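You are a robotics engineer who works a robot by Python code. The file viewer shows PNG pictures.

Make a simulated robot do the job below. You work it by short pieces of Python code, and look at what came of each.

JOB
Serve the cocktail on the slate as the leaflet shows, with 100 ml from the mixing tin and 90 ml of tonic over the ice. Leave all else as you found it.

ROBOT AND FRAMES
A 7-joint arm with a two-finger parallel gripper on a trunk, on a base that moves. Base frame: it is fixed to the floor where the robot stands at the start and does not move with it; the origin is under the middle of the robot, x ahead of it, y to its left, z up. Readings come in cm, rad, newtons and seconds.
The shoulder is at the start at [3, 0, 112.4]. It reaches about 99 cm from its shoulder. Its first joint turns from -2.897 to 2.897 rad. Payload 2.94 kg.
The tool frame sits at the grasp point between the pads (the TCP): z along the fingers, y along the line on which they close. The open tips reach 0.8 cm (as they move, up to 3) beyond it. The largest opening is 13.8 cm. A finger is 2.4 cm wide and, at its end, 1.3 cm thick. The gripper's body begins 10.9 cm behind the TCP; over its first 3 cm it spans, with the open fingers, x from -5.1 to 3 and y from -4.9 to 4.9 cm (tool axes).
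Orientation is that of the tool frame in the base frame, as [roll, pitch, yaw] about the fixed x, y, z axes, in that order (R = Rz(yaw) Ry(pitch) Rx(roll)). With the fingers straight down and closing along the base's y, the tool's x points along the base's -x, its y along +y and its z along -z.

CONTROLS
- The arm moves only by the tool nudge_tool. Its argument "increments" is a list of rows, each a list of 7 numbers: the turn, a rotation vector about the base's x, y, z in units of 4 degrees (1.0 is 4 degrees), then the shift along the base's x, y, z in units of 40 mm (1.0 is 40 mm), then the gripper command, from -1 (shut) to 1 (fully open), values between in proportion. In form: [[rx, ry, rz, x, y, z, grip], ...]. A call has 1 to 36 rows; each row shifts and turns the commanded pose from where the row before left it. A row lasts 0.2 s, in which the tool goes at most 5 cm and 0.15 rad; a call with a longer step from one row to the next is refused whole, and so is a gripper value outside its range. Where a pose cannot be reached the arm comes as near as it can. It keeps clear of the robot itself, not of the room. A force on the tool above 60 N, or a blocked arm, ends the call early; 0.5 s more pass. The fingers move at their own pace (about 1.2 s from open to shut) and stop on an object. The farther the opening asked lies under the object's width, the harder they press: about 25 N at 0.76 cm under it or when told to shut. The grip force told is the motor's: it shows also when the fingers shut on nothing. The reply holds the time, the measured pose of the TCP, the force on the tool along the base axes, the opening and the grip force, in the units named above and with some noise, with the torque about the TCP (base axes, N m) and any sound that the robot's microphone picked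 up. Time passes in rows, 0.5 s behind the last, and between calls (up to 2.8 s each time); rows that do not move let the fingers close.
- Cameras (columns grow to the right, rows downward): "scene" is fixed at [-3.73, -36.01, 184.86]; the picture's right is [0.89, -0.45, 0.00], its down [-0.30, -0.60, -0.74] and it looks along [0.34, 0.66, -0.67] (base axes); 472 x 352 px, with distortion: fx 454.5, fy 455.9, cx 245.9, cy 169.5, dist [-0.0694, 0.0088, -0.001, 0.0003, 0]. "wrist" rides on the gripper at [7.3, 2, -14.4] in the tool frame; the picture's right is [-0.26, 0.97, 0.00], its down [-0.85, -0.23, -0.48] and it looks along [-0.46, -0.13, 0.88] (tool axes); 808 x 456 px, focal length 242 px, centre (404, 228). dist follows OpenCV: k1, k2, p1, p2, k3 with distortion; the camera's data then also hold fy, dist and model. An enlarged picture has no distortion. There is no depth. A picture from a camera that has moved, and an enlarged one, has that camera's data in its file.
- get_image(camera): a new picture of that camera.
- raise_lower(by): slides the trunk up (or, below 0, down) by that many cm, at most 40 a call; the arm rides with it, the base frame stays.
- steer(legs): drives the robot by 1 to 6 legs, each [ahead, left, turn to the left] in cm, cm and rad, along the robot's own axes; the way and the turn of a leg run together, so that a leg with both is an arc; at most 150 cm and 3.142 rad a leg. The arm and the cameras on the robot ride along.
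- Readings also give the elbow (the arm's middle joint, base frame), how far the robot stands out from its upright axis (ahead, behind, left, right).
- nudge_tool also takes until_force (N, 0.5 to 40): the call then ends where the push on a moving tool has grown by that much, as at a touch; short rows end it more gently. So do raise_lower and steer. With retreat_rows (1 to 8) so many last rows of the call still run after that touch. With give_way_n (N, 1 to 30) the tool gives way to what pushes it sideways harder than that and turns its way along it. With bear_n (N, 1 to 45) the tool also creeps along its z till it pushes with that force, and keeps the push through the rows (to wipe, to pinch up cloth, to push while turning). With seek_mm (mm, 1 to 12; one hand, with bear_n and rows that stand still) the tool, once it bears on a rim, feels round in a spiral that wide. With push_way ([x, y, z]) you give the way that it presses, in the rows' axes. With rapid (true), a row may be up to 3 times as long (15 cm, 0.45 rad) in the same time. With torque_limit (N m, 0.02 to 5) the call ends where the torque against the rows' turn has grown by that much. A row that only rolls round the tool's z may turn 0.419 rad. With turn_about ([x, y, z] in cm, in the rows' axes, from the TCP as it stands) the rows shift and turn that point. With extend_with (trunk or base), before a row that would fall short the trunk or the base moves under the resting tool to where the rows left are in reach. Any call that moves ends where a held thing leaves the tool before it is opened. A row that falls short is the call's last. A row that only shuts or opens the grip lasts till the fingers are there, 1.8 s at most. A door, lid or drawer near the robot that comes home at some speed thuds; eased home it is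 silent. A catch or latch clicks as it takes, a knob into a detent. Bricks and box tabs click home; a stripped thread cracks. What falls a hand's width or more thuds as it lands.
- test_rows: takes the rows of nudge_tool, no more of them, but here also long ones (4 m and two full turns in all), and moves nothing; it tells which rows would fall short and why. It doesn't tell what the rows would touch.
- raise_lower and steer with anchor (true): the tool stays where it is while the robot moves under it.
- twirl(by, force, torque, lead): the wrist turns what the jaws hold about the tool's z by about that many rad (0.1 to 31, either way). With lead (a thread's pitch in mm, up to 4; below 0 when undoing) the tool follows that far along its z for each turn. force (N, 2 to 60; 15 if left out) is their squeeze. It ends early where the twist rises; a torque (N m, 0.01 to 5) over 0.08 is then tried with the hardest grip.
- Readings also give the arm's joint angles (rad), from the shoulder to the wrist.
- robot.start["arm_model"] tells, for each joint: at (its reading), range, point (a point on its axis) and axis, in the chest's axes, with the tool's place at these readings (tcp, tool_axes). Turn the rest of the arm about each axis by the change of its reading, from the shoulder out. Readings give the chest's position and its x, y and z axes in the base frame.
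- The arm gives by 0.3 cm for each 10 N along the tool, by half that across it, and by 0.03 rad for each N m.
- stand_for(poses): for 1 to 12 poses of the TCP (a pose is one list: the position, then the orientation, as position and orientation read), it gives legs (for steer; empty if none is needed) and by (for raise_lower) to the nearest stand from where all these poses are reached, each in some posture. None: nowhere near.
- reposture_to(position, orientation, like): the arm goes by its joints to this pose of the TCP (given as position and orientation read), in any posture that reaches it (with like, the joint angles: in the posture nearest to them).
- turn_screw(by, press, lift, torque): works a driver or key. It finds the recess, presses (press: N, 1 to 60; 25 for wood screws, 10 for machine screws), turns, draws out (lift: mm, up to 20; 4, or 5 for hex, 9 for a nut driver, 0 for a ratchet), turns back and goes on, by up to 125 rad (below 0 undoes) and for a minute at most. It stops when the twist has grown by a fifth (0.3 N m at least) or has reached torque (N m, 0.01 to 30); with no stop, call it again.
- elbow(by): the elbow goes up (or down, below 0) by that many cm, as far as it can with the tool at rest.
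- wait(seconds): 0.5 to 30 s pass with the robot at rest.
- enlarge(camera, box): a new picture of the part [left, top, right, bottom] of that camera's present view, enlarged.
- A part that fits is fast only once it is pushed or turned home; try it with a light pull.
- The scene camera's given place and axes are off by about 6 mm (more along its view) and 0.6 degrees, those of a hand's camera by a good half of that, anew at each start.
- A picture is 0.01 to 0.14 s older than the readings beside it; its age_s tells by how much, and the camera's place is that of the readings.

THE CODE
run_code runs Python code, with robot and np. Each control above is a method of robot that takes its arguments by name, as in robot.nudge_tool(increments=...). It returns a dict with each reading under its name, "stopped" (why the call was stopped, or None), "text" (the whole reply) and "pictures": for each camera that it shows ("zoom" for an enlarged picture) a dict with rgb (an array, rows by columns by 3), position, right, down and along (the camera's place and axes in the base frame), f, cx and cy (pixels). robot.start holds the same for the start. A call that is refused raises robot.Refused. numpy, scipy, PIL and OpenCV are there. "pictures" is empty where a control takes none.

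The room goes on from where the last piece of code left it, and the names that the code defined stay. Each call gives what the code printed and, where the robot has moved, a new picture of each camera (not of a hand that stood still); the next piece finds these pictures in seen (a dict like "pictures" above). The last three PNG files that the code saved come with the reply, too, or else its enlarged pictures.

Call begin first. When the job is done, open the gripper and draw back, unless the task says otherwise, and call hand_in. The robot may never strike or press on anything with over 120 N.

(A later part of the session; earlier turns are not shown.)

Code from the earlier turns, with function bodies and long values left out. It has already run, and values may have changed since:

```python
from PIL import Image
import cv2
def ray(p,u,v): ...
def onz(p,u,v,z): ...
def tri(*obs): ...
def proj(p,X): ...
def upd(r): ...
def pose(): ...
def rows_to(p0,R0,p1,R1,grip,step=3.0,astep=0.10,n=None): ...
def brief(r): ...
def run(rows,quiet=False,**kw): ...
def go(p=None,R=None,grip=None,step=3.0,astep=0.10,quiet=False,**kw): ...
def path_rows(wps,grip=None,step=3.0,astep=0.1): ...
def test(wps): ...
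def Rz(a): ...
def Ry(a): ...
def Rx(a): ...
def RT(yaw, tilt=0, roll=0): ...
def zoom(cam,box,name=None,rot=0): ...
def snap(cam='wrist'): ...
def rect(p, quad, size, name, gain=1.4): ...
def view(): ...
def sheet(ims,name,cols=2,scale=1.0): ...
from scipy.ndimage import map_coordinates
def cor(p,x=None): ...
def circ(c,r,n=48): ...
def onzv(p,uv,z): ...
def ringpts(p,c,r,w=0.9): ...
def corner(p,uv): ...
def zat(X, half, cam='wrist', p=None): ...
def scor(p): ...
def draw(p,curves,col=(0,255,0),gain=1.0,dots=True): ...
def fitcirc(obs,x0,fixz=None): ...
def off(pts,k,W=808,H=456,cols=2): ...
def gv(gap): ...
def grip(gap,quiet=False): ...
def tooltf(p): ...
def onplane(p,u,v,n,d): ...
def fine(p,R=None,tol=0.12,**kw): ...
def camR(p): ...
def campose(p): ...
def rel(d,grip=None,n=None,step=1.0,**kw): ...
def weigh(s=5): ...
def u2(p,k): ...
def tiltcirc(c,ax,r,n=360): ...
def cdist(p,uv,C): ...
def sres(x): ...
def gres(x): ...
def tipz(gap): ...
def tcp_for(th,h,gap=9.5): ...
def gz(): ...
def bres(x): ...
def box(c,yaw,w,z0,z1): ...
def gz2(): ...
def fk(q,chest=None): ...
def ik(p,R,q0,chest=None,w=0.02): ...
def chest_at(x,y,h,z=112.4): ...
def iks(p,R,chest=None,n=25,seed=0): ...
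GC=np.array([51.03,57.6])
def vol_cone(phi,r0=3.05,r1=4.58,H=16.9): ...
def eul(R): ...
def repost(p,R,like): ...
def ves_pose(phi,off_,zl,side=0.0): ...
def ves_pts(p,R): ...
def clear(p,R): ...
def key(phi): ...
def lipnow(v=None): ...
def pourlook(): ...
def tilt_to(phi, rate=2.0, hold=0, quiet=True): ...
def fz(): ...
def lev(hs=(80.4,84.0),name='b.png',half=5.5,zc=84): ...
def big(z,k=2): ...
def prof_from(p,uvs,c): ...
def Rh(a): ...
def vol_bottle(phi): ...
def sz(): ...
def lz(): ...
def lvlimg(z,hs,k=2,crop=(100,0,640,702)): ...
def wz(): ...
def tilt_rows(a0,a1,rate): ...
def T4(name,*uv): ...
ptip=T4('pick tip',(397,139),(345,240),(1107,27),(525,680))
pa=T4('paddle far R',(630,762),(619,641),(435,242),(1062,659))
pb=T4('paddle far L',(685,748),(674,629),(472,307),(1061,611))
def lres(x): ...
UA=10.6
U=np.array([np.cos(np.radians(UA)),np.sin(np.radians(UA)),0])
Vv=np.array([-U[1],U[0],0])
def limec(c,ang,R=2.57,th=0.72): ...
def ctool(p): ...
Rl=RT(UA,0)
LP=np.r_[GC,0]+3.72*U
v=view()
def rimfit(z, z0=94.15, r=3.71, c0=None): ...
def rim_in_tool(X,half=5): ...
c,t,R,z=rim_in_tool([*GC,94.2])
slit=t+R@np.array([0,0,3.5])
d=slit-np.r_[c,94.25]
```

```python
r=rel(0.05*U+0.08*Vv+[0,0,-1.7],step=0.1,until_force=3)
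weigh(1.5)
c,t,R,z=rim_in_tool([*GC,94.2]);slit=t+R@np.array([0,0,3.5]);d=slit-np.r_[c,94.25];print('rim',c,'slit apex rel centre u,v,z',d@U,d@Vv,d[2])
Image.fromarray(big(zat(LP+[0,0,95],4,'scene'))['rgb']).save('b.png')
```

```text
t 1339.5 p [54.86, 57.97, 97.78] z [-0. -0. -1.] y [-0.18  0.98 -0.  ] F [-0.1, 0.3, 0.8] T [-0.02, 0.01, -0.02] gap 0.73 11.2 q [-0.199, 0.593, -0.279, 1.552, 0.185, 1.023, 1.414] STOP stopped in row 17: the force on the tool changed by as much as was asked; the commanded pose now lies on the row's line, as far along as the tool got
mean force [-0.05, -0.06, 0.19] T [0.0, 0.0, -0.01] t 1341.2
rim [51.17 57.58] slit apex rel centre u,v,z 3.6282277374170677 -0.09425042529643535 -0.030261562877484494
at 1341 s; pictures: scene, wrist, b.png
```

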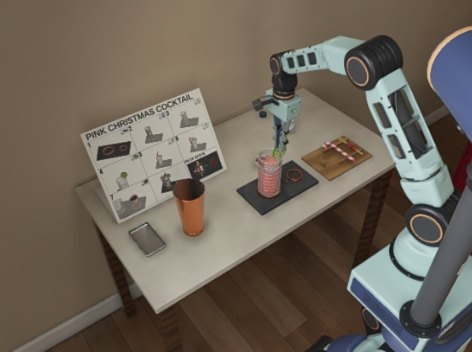

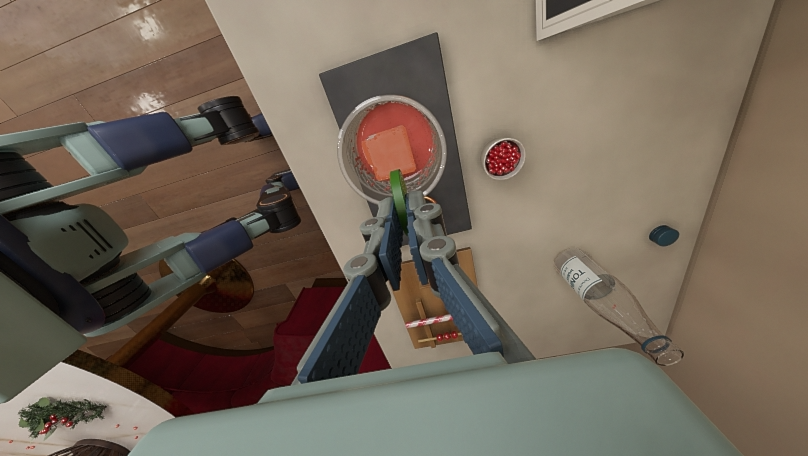

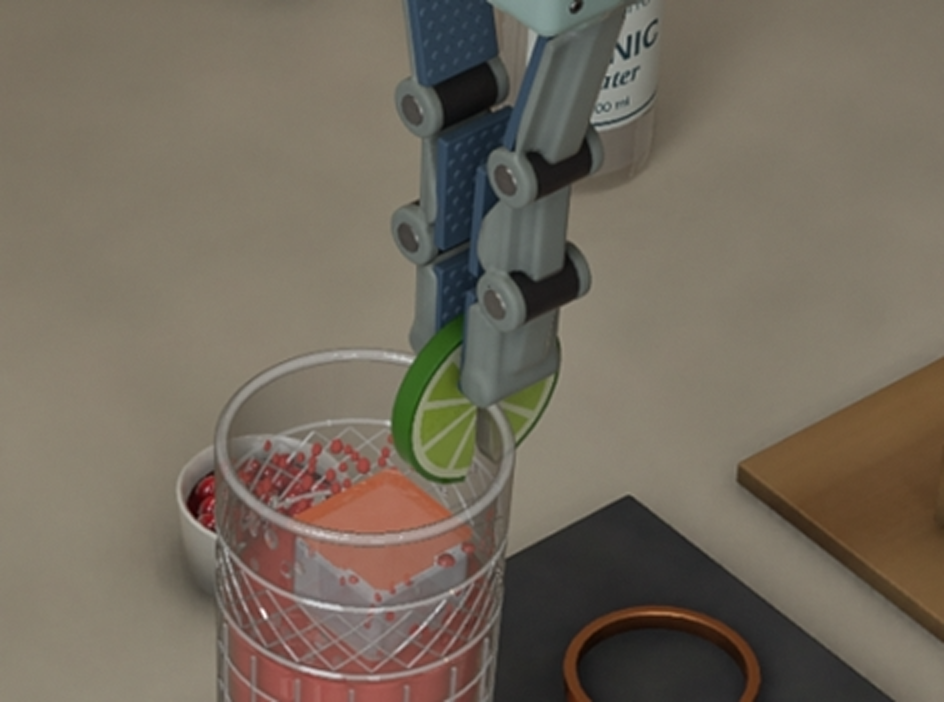

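```python
run([[0,0,0,0,0,0,gv(g)] for g in (0.7,0.7,1.1,1.1,1.5,1.5,2.2,2.8,2.8)])
rel([0,0,4],step=0.5,quiet=True)
go([55,47,101],RT(100,20),grip=gv(3.2),step=2)
v=view();z=big(zat(LP+[-1.5,0,93.5],4.5))
Image.fromarray(draw(z,limec(LP+[0,0,94.4],UA),gain=1.2)).save('a.png')
Image.fromarray(big(zat(LP+[0,0,94],4,'scene'))['rgb']).save('b.png')
```

```text
t 1343.1 p [54.86, 57.97, 97.78] z [-0. -0. -1.] y [-0.18  0.98 -0.  ] F [0.4, 0.3, 0.3] T [0.06, -0.03, 0.01] gap 2.74 0.1 q [-0.199, 0.593, -0.279, 1.552, 0.187, 1.023, 1.414]  
t 1348.8 p [54.86, 47.08, 100.84] z [-0.06  0.34 -0.94] y [-0.98 -0.18  0.  ] F [0.3, -0.2, 0.0] T [0.0, 0.03, 0.01] gap 3.16 0.0 q [-0.101, 0.07, -0.059, 2.257, 0.0, 0.463, 0.016]
at 1349 s; pictures: scene, wrist, a.png, b.png
```

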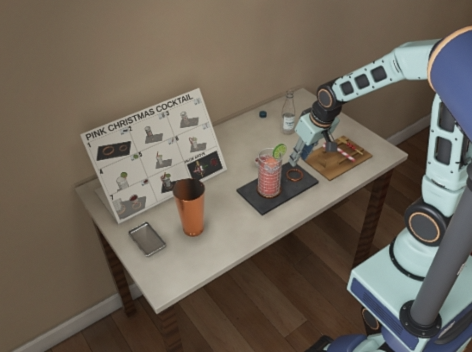

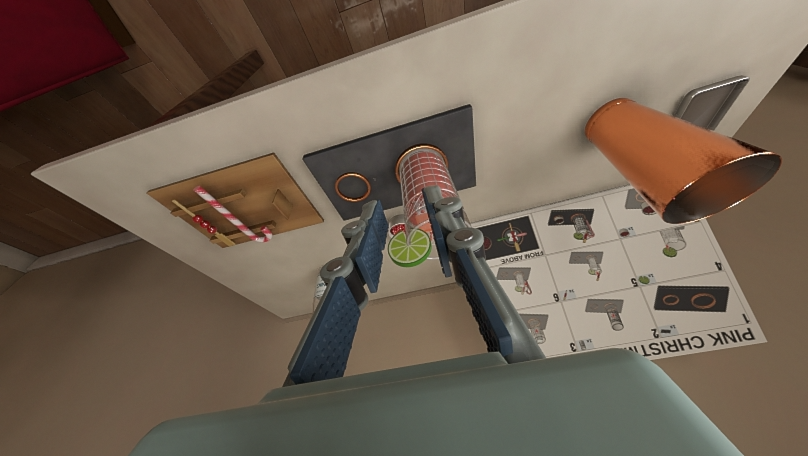

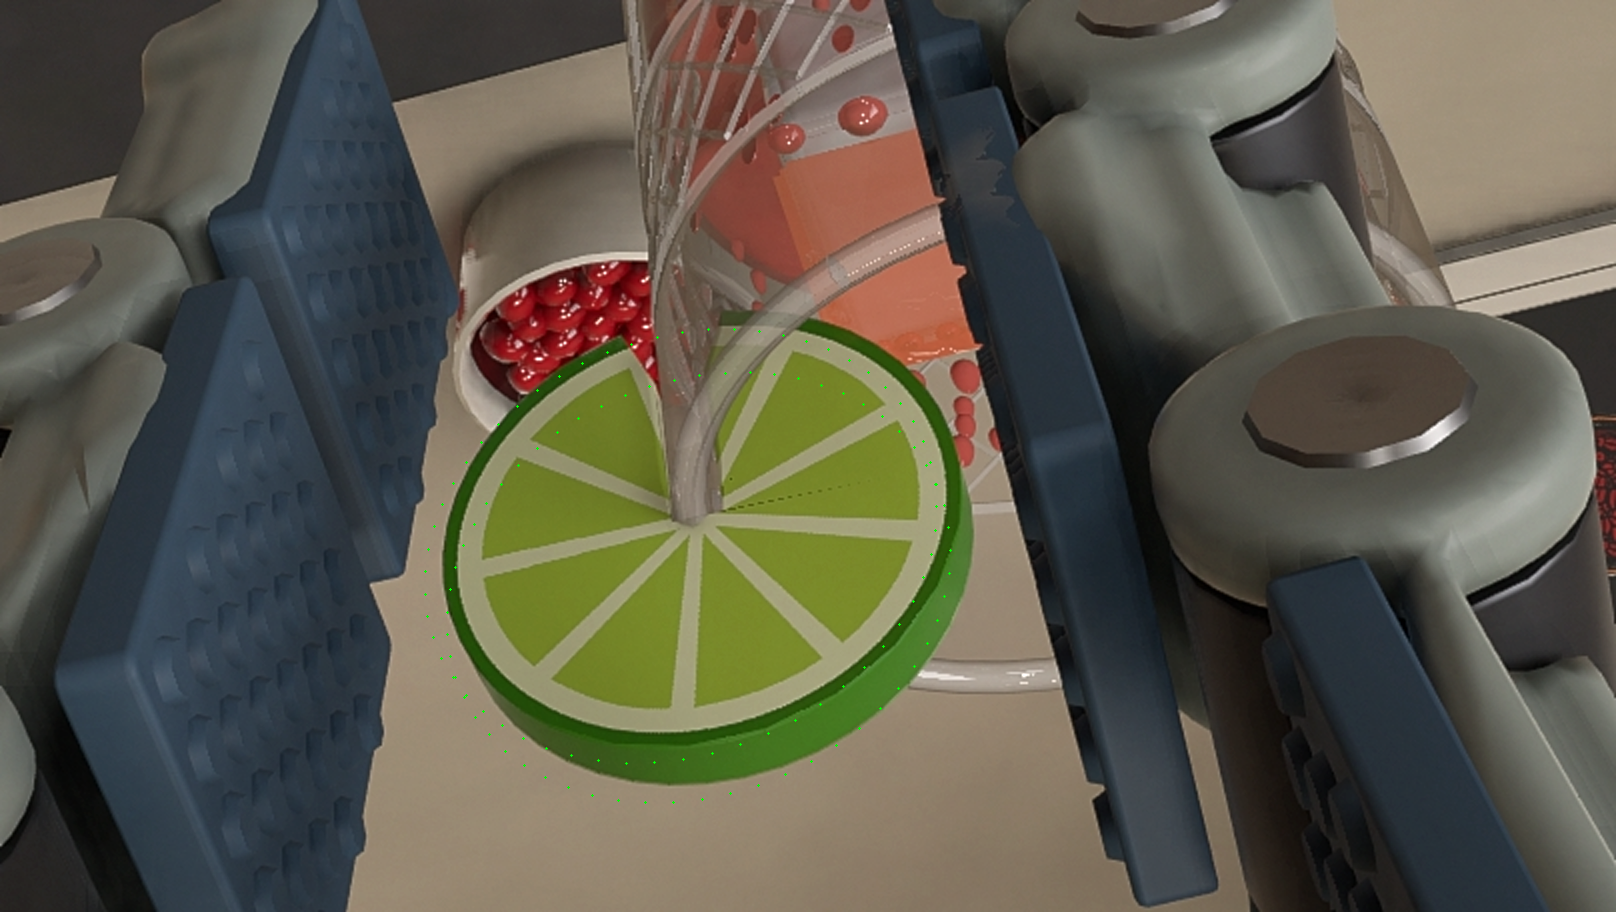

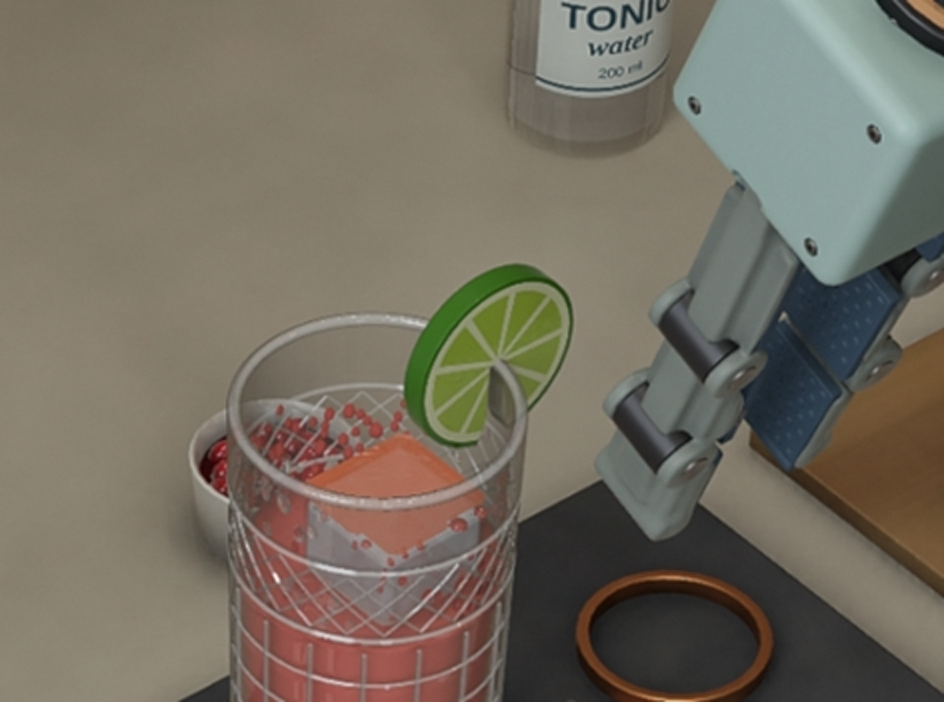

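```python
go([66,50,104],RT(100,0),step=2,quiet=True)
r=upd(robot.steer(legs=[[4,-6,0]]));print(r['robot x, y, heading'],r['position'])
PE=(pa+pb)/2;pdv=PE-ptip;PA=np.degrees(np.arctan2(pdv[1],pdv[0]));pdv=np.array([np.cos(np.radians(PA)),np.sin(np.radians(PA)),0]);print(PE,PA)
Rp=RT(PA,0)
def pickc(E,ang):
    d=np.array([np.cos(np.radians(ang)),np.sin(np.radians(ang)),0]);n=np.array([d[1],-d[0],0])
    P=[(0,.68),(0,-.68),(-3.35,-.68),(-3.35,-.22),(-11.95,-.22),(-11.95,.22),(-3.35,.22),(-3.35,.68),(0,.68)]
    return [np.array([E+a*d+b*n for a,b in P])]
go(PE+[0,0,9],Rp,grip=gv(3.0),step=2,quiet=True)
r=fine(PE+[0,0,4.0],Rp,step=0.7)
v=view();print(campose(v)[0]);z=big(zat(PE-3*pdv,4.5))
Image.fromarray(draw(z,pickc(PE,PA),gain=1.3,dots=False)).save('a.png');PZ=z
```

```text
[69.0, 6.48, 1.724] [71.58, 54.66, 104.01]
[87.79 69.38 80.22] 99.97897185265798
t 1357.6 p [87.81, 69.31, 84.12] z [ 0.  0. -1.] y [-0.98 -0.18 -0.  ] F [-0.8, 0.1, 0.1] T [-0.04, 0.01, 0.06] gap 2.95 0.1 q [0.389, 1.005, -0.133, 1.189, 0.138, 0.951, -0.569]  
[87.89 69.34 84.21]
at 1358 s; pictures: scene, wrist, a.png
```

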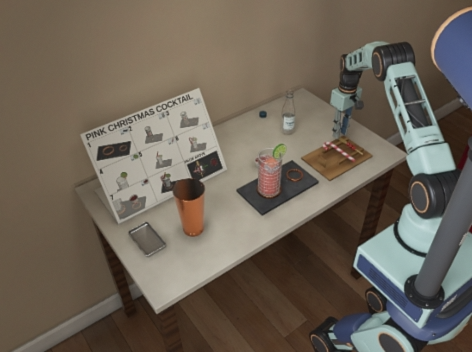

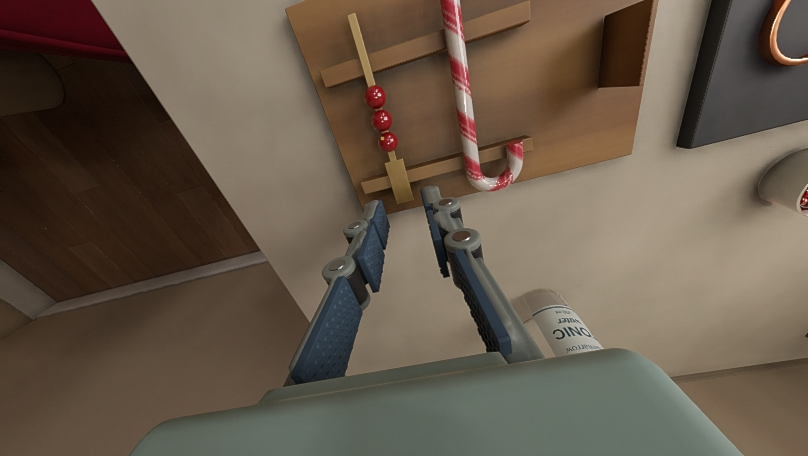

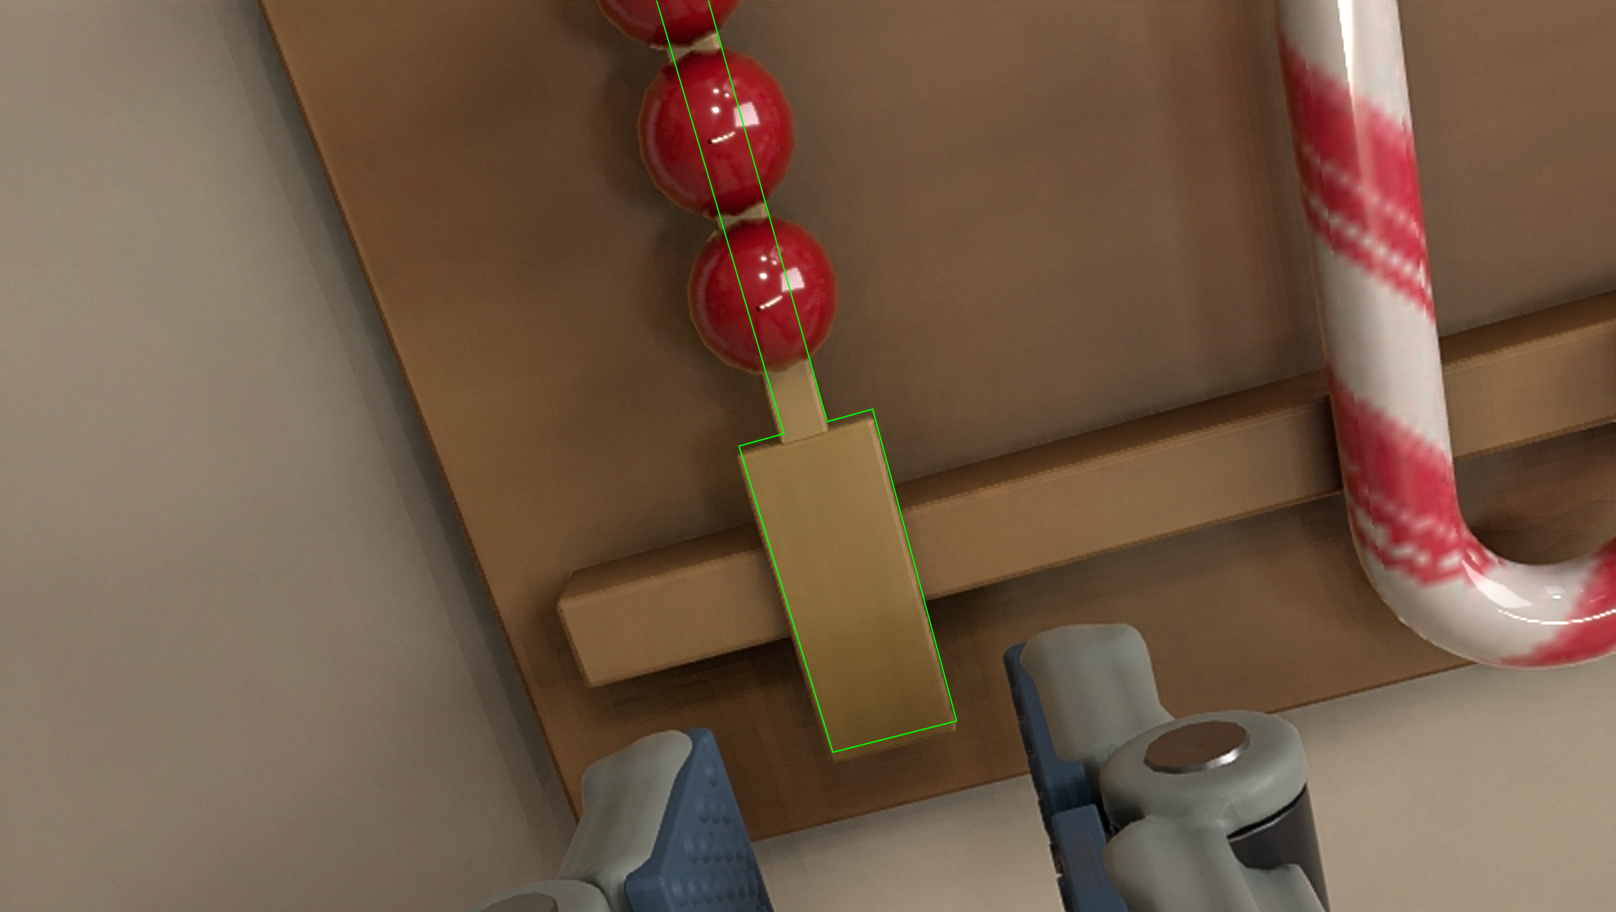

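```python
tl=ctool(PZ);tz=84.2
e1=onplane(tl,788,637,[0,0,1],tz-80.0);e2=onplane(tl,928,600,[0,0,1],tz-80.0);en=onplane(tl,895,745,[0,0,1],tz-80.22);bb=onplane(tl,716,131,[0,0,1],tz-80.18)
print('rail far edge',e1,e2,'paddle end',en,'mid berry',bb)
t,R=pose();dx=(e1[0]+e2[0])/2-1.2-0.2;dy=en[1]
print(dx,dy)
rel(R@np.array([dx,dy,0]),n=1,quiet=True)
r=rel([0,0,-1.8],step=0.15,until_force=2.5)
v=view();print(campose(v)[0]);P0=zat(PE-3*pdv,5.5)
if not r['stopped']:
    r=run([[0,0,0,0,0,0,gv(g)] for g in (2.3,1.8,1.4,0.85,0.85,0.85,0.85)])
weigh(1);P1=zat(PE-3*pdv,5.5)
sheet([P0,P1],'a.png')
Image.fromarray(big(zat(PE-2*pdv,4,'scene'))['rgb']).save('b.png')
```

```text
rail far edge [ 1.24 -0.69  4.2 ] [1.24 0.82 4.2 ] paddle end [-0.14  0.09  3.98] mid berry [6.06 0.1  4.02]
-0.15946123177314458 0.08602461721409393
t 1361.3 p [87.75, 69.53, 82.24] z [ 0.    0.01 -1.  ] y [-0.98 -0.18 -0.  ] F [0.2, 0.2, -0.3] T [-0.01, 0.0, 0.01] gap 2.96 0.1 q [0.387, 1.04, -0.129, 1.175, 0.138, 0.929, -0.565]  
[87.76 69.52 82.42]
t 1364.0 p [87.75, 69.56, 82.27] z [ 0.    0.01 -1.  ] y [-0.98 -0.18 -0.01] F [0.1, 1.3, 0.1] T [0.02, -0.03, 0.0] gap 1.39 14.3 q [0.387, 1.038, -0.129, 1.176, 0.138, 0.929, -0.565]  
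mean force [-0.06, 0.08, 0.32] T [0.0, 0.02, -0.02] t 1365.0
at 1365 s; pictures: scene, wrist, a.png, b.png
```

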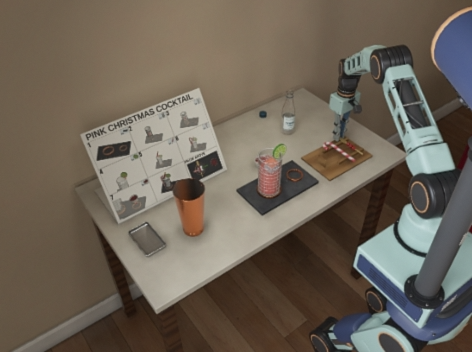

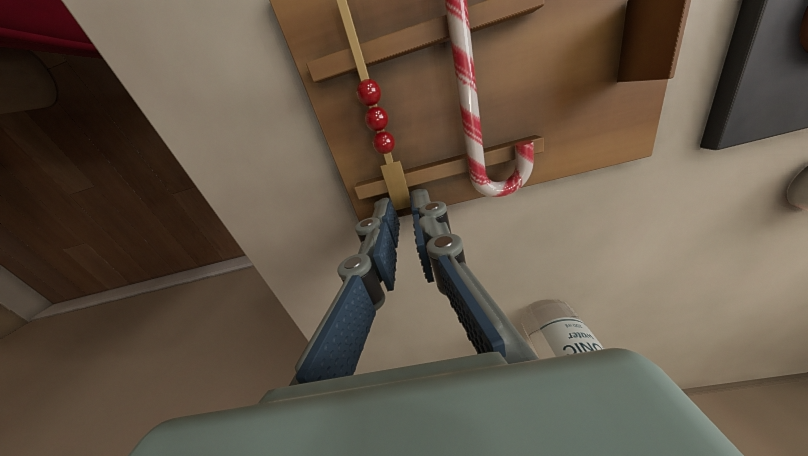

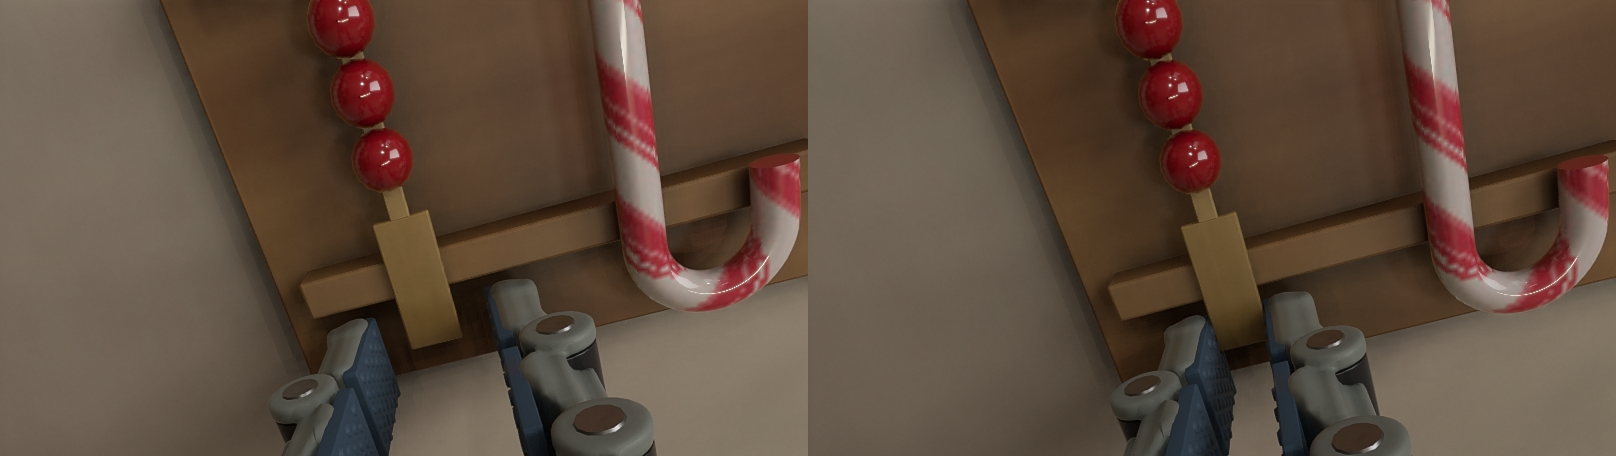

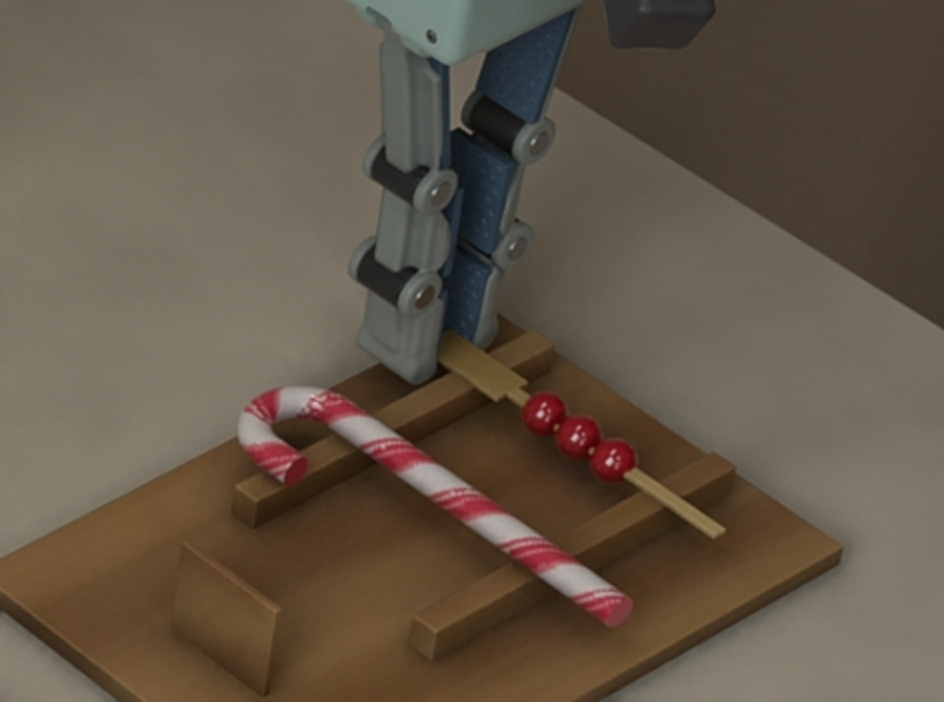

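```python
def pz():return robot.enlarge(camera='wrist',box=[250,0,560,220])['pictures']['zoom']
B=[pz()];PK0=cor(B[0]);PKZ=pose()[0][2]
rel([0,0,1.0],step=0.2);B.append(pz());weigh(4);B.append(pz());weigh(8);B.append(pz())
sheet(B,'a.png')
Image.fromarray(big(zat(PE-4*pdv+[0,0,1],4,'scene'))['rgb']).save('b.png')
```

```text
t 1366.5 p [87.61, 69.38, 83.28] z [ 0.    0.01 -1.  ] y [-0.98 -0.18 -0.  ] F [-1.1, -0.1, 0.5] T [-0.01, -0.03, 0.04] gap 1.39 14.5 q [0.387, 1.021, -0.129, 1.183, 0.136, 0.939, -0.565]  
mean force [-0.07, 0.0, -0.07] T [0.01, -0.02, -0.01] t 1370.5
mean force [0.02, 0.01, -0.09] T [-0.01, -0.01, 0.03] t 1378.5
at 1378 s; pictures: scene, wrist, a.png, b.png
```

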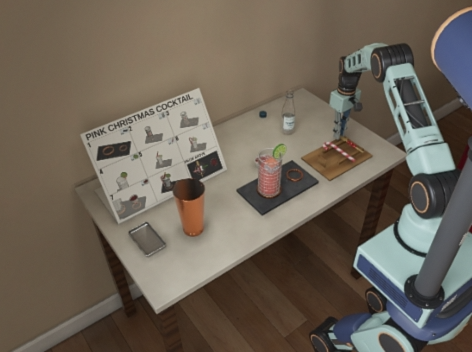

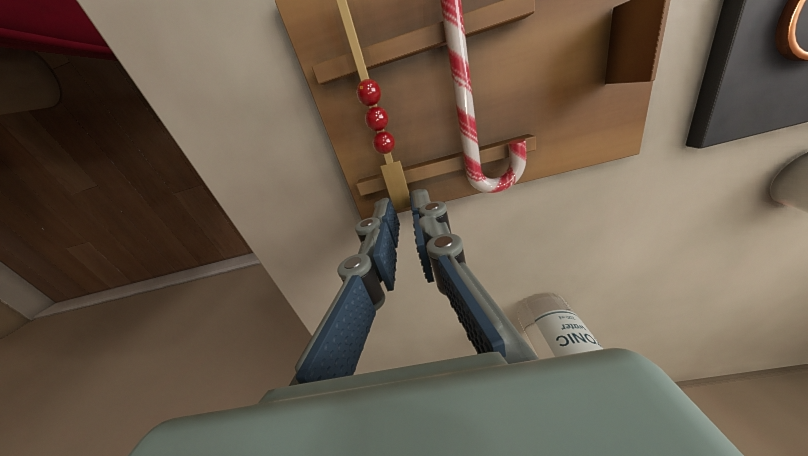

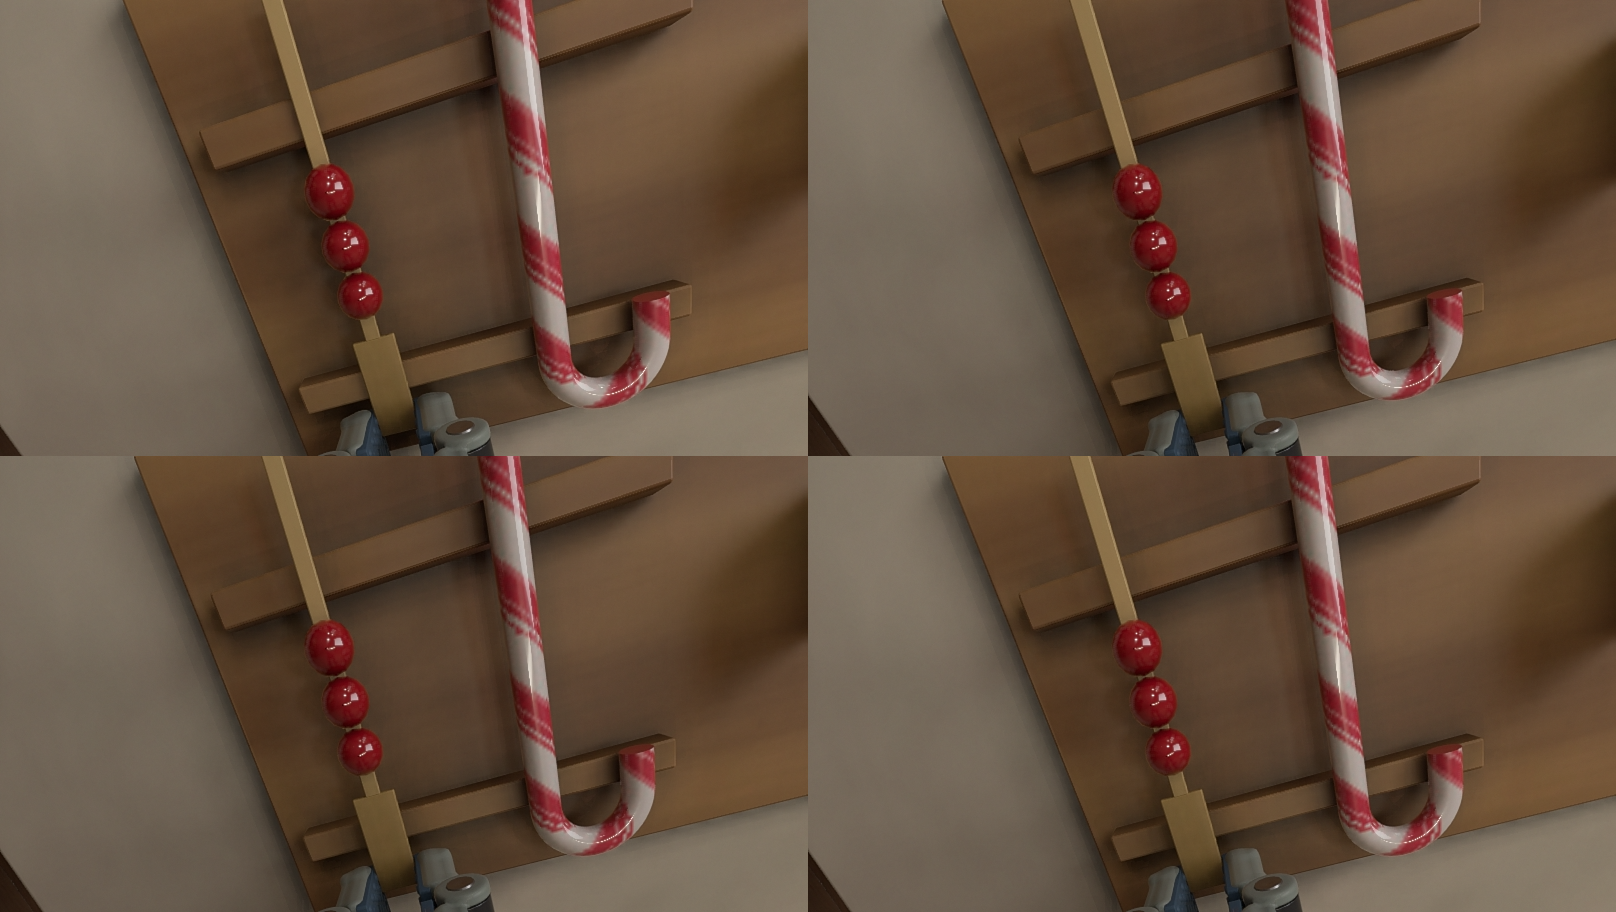

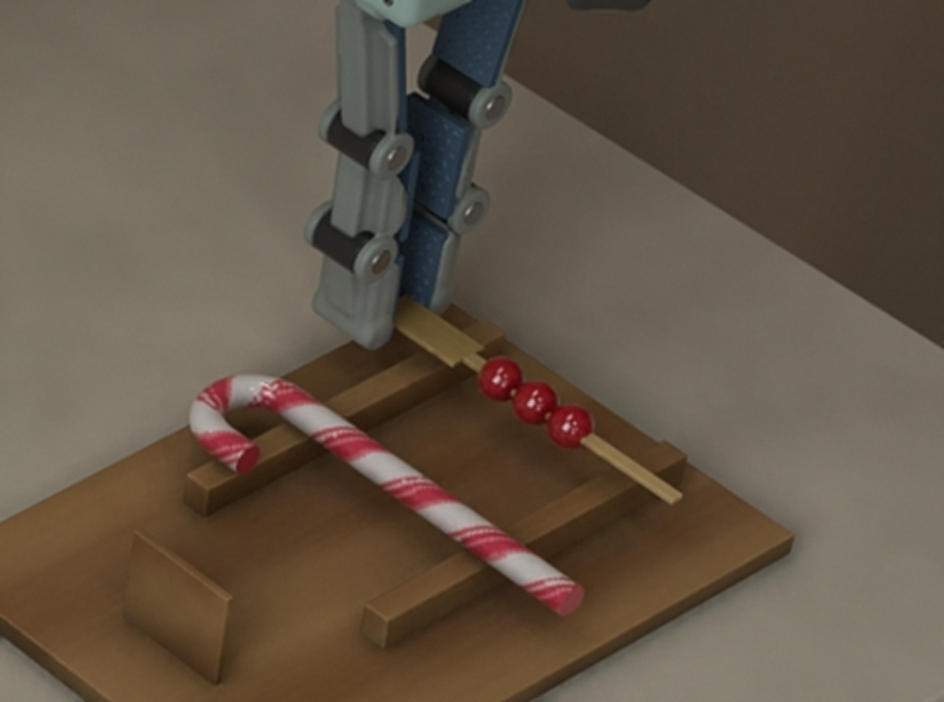

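```python
tl=ctool(PK0)
BER=[onplane(tl,*uv,[0,0,1],2.15) for uv in [(329,191),(346,245),(361,296)]];print(BER)
Rpk=Rz(0.6)@campose(snap())[1]
MB=np.r_[GC[0]+0.05,GC[1]-0.03,0]-0.45*U
TP=MB+[0,0,94.43]-Rpk@BER[1];print(TP)
p0,_=pose()
run(path_rows([(p0+[0,0,8],Rpk),([80,67,102],Rpk),(TP+[0,0,5.5],Rpk)],step=1.6),quiet=True)
r=fine(TP+[0,0,3.2],Rpk,step=0.5)
upd(robot.wait(seconds=0.5))
def pickcheck():
    c,t,R,z=rim_in_tool([*GC,94.5],5.5)
    for nm,X in [('mid berry',BER[1]),('tip',BER[1]+[5.77,0,0.18]),('paddle',BER[1]+[-3.7,0,0.18])]:
        d=t+R@X-np.r_[c,94.25];print(nm,'u %.2f v %.2f z %.2f'%(d@U,d@Vv,d[2]))
    print('rim',c)
    Image.fromarray(draw(big(z),[circ([*c,94.15],3.88,90)],gain=1.2)).save('a.png')
    Image.fromarray(big(zat([*GC,95.5],5,'scene'))['rgb']).save('b.png')
pickcheck()
```

```text
[array([7.79, 0.02, 2.15]), array([6.34, 0.04, 2.15]), array([4.85, 0.03, 2.15])]
[49.47 63.71 96.61]
t 1387.3 p [49.6, 63.77, 99.64] z [ 0.01  0.   -1.  ] y [-0.98 -0.19 -0.01] F [0.6, 0.3, 0.5] T [0.0, 0.03, -0.02] gap 1.39 14.6 q [-0.251, 0.653, -0.099, 1.367, 0.063, 1.126, 0.11]  
mid berry u -0.25 v -0.02 z 3.27
tip u -0.24 v -5.79 z 3.09
paddle u -0.26 v 3.68 z 3.09
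rim [51.09 57.54]
at 1388 s; pictures: scene, wrist, a.png, b.png
```

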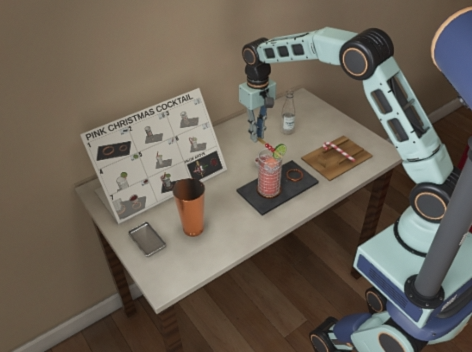

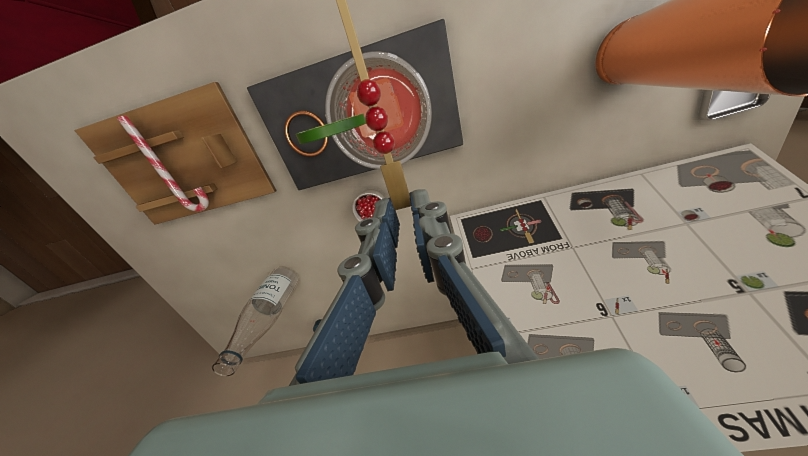

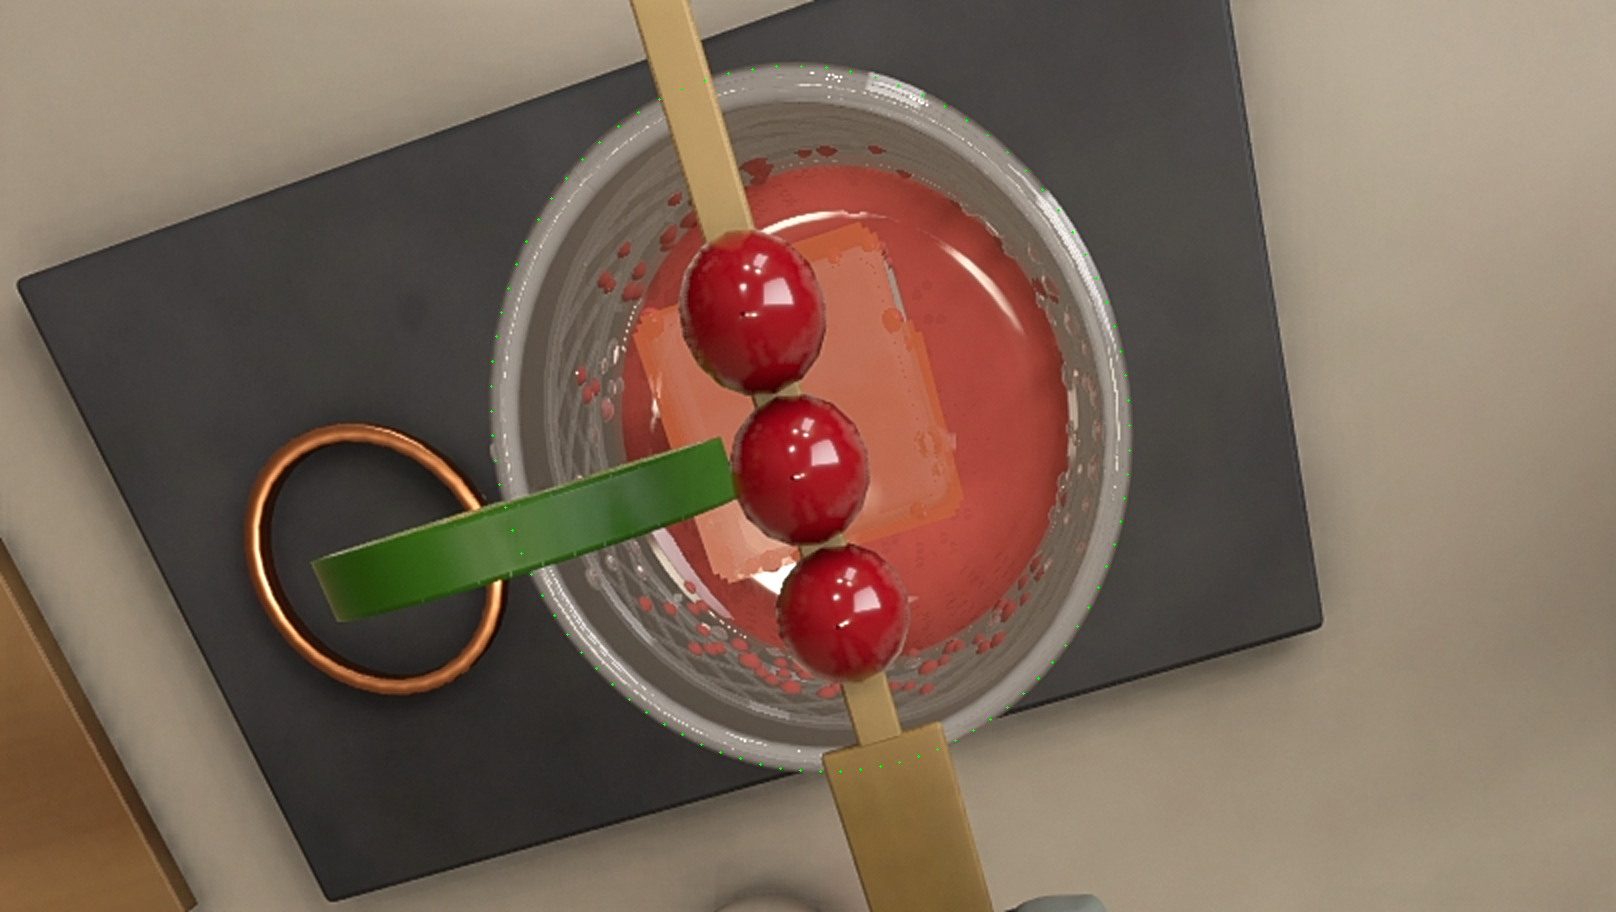

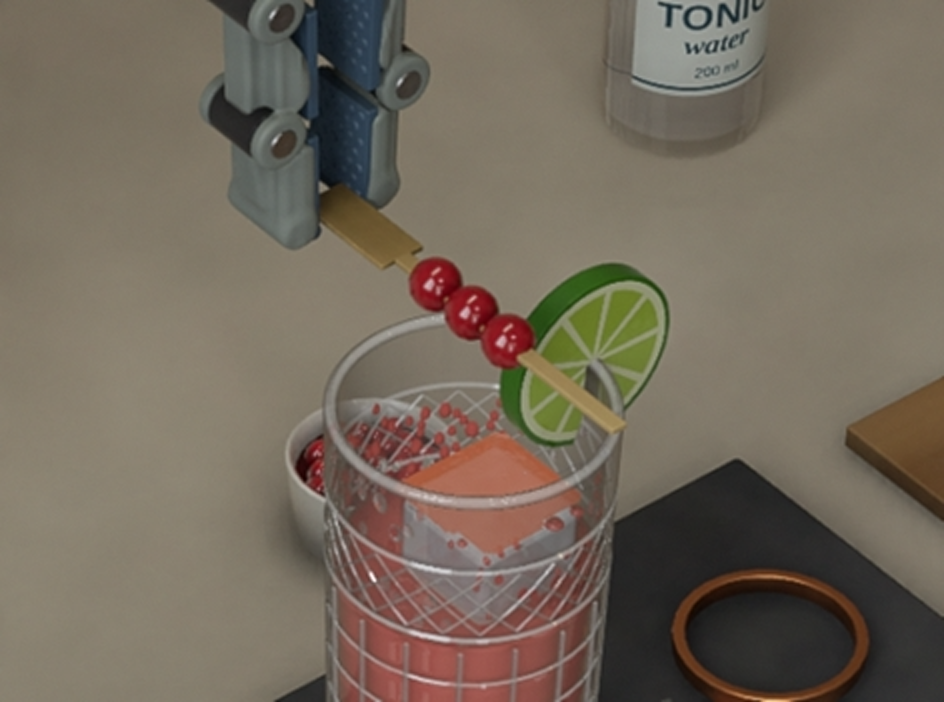

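```python
rel(-0.18*U,n=1,quiet=True)
rel([0,0,-2.65],step=0.3,until_force=2.5)
upd(robot.wait(seconds=0.5));pickcheck()
```

```text
t 1390.7 p [49.55, 63.58, 97.21] z [ 0.01  0.   -1.  ] y [-0.98 -0.19 -0.01] F [0.9, -0.3, 0.0] T [0.02, 0.0, 0.04] gap 1.39 14.9 q [-0.253, 0.679, -0.096, 1.398, 0.065, 1.068, 0.113]  
mid berry u -0.44 v -0.06 z 0.64
tip u -0.43 v -5.83 z 0.46
paddle u -0.44 v 3.64 z 0.46
rim [51.09 57.58]
at 1391 s; pictures: scene, wrist, a.png, b.png
```

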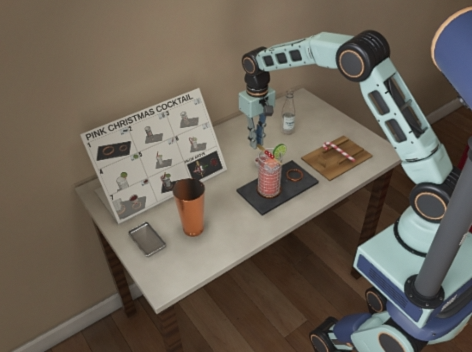

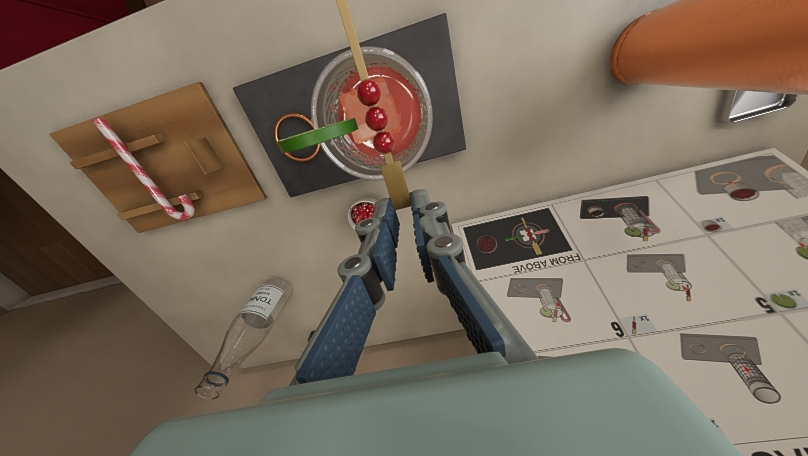

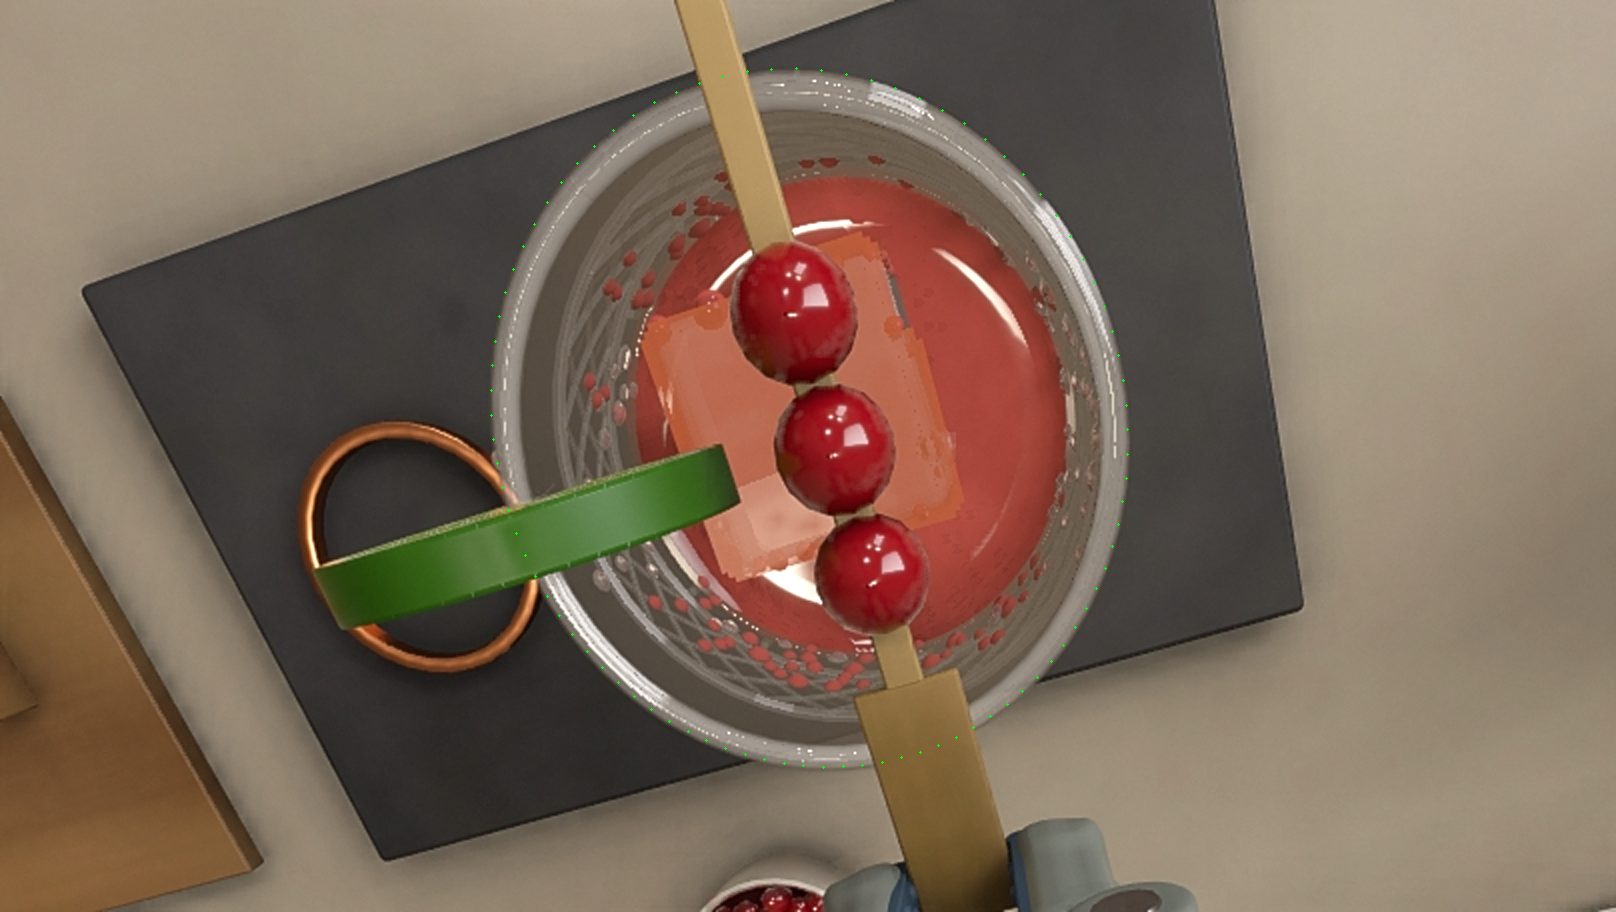

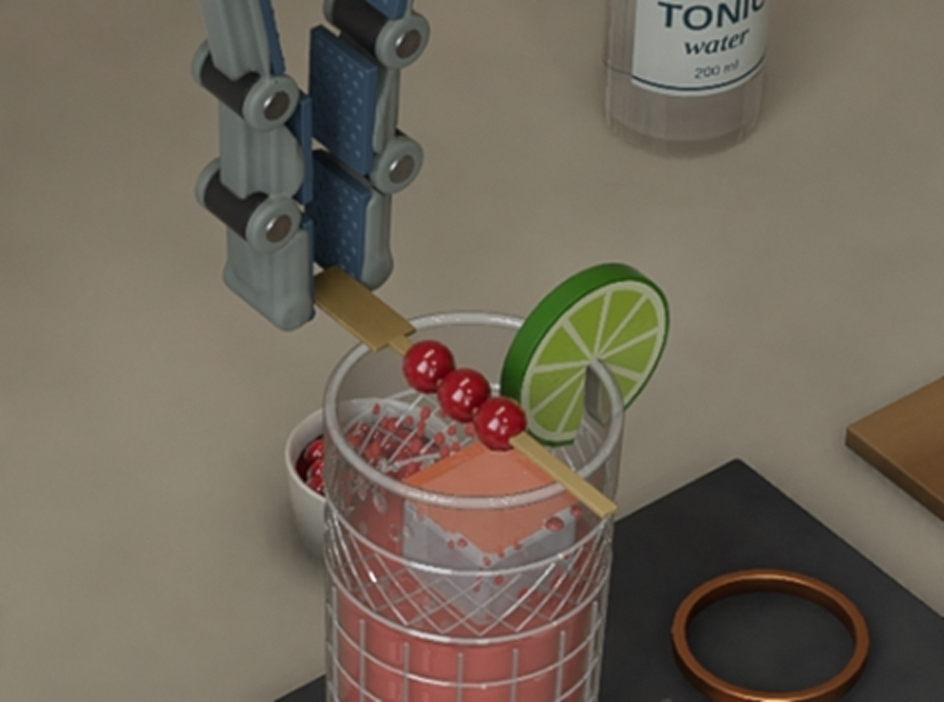

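```python
r=rel(0.04*Vv+[0,0,-0.52],step=0.05,until_force=1.8)
weigh(1)
pickcheck()
Image.open('b.png').save('c.png')
run([[0,0,0,0,0,0,gv(g)] for g in (1.25,1.25,1.65,1.65,2.1,2.6,3.2,3.2)])
rel([0,0,4],step=0.5,quiet=True)
v=view();z=big(zat([*GC,94.5],6.5))
Image.fromarray(draw(z,[],gain=1.2)).save('a.png')
Image.fromarray(big(zat([*GC,95.5],5,'scene'))['rgb']).save('b.png')
```

```text
t 1394.3 p [49.35, 63.6, 96.5] z [ 0.01  0.   -1.  ] y [-0.98 -0.19 -0.01] F [0.0, 0.3, 0.3] T [-0.02, -0.04, -0.01] gap 1.39 14.6 q [-0.253, 0.688, -0.096, 1.4, 0.065, 1.058, 0.113] STOP stopped in row 11: the force on the tool changed by as much as was asked; the commanded pose now lies on the row's line, as far along as the tool got
mean force [0.14, 0.29, 1.48] T [-0.03, 0.03, 0.03] t 1395.3
mid berry u -0.45 v -0.07 z 0.17
tip u -0.44 v -5.84 z -0.02
paddle u -0.45 v 3.63 z -0.01
rim [50.97 57.78]
t 1397.5 p [49.34, 63.59, 96.49] z [ 0.  0. -1.] y [-0.98 -0.19 -0.  ] F [0.0, 0.2, -0.3] T [0.01, 0.0, -0.02] gap 3.19 0.0 q [-0.25, 0.686, -0.093, 1.405, 0.066, 1.054, 0.105]
at 1400 s; pictures: scene, wrist, c.png, a.png, b.png
```

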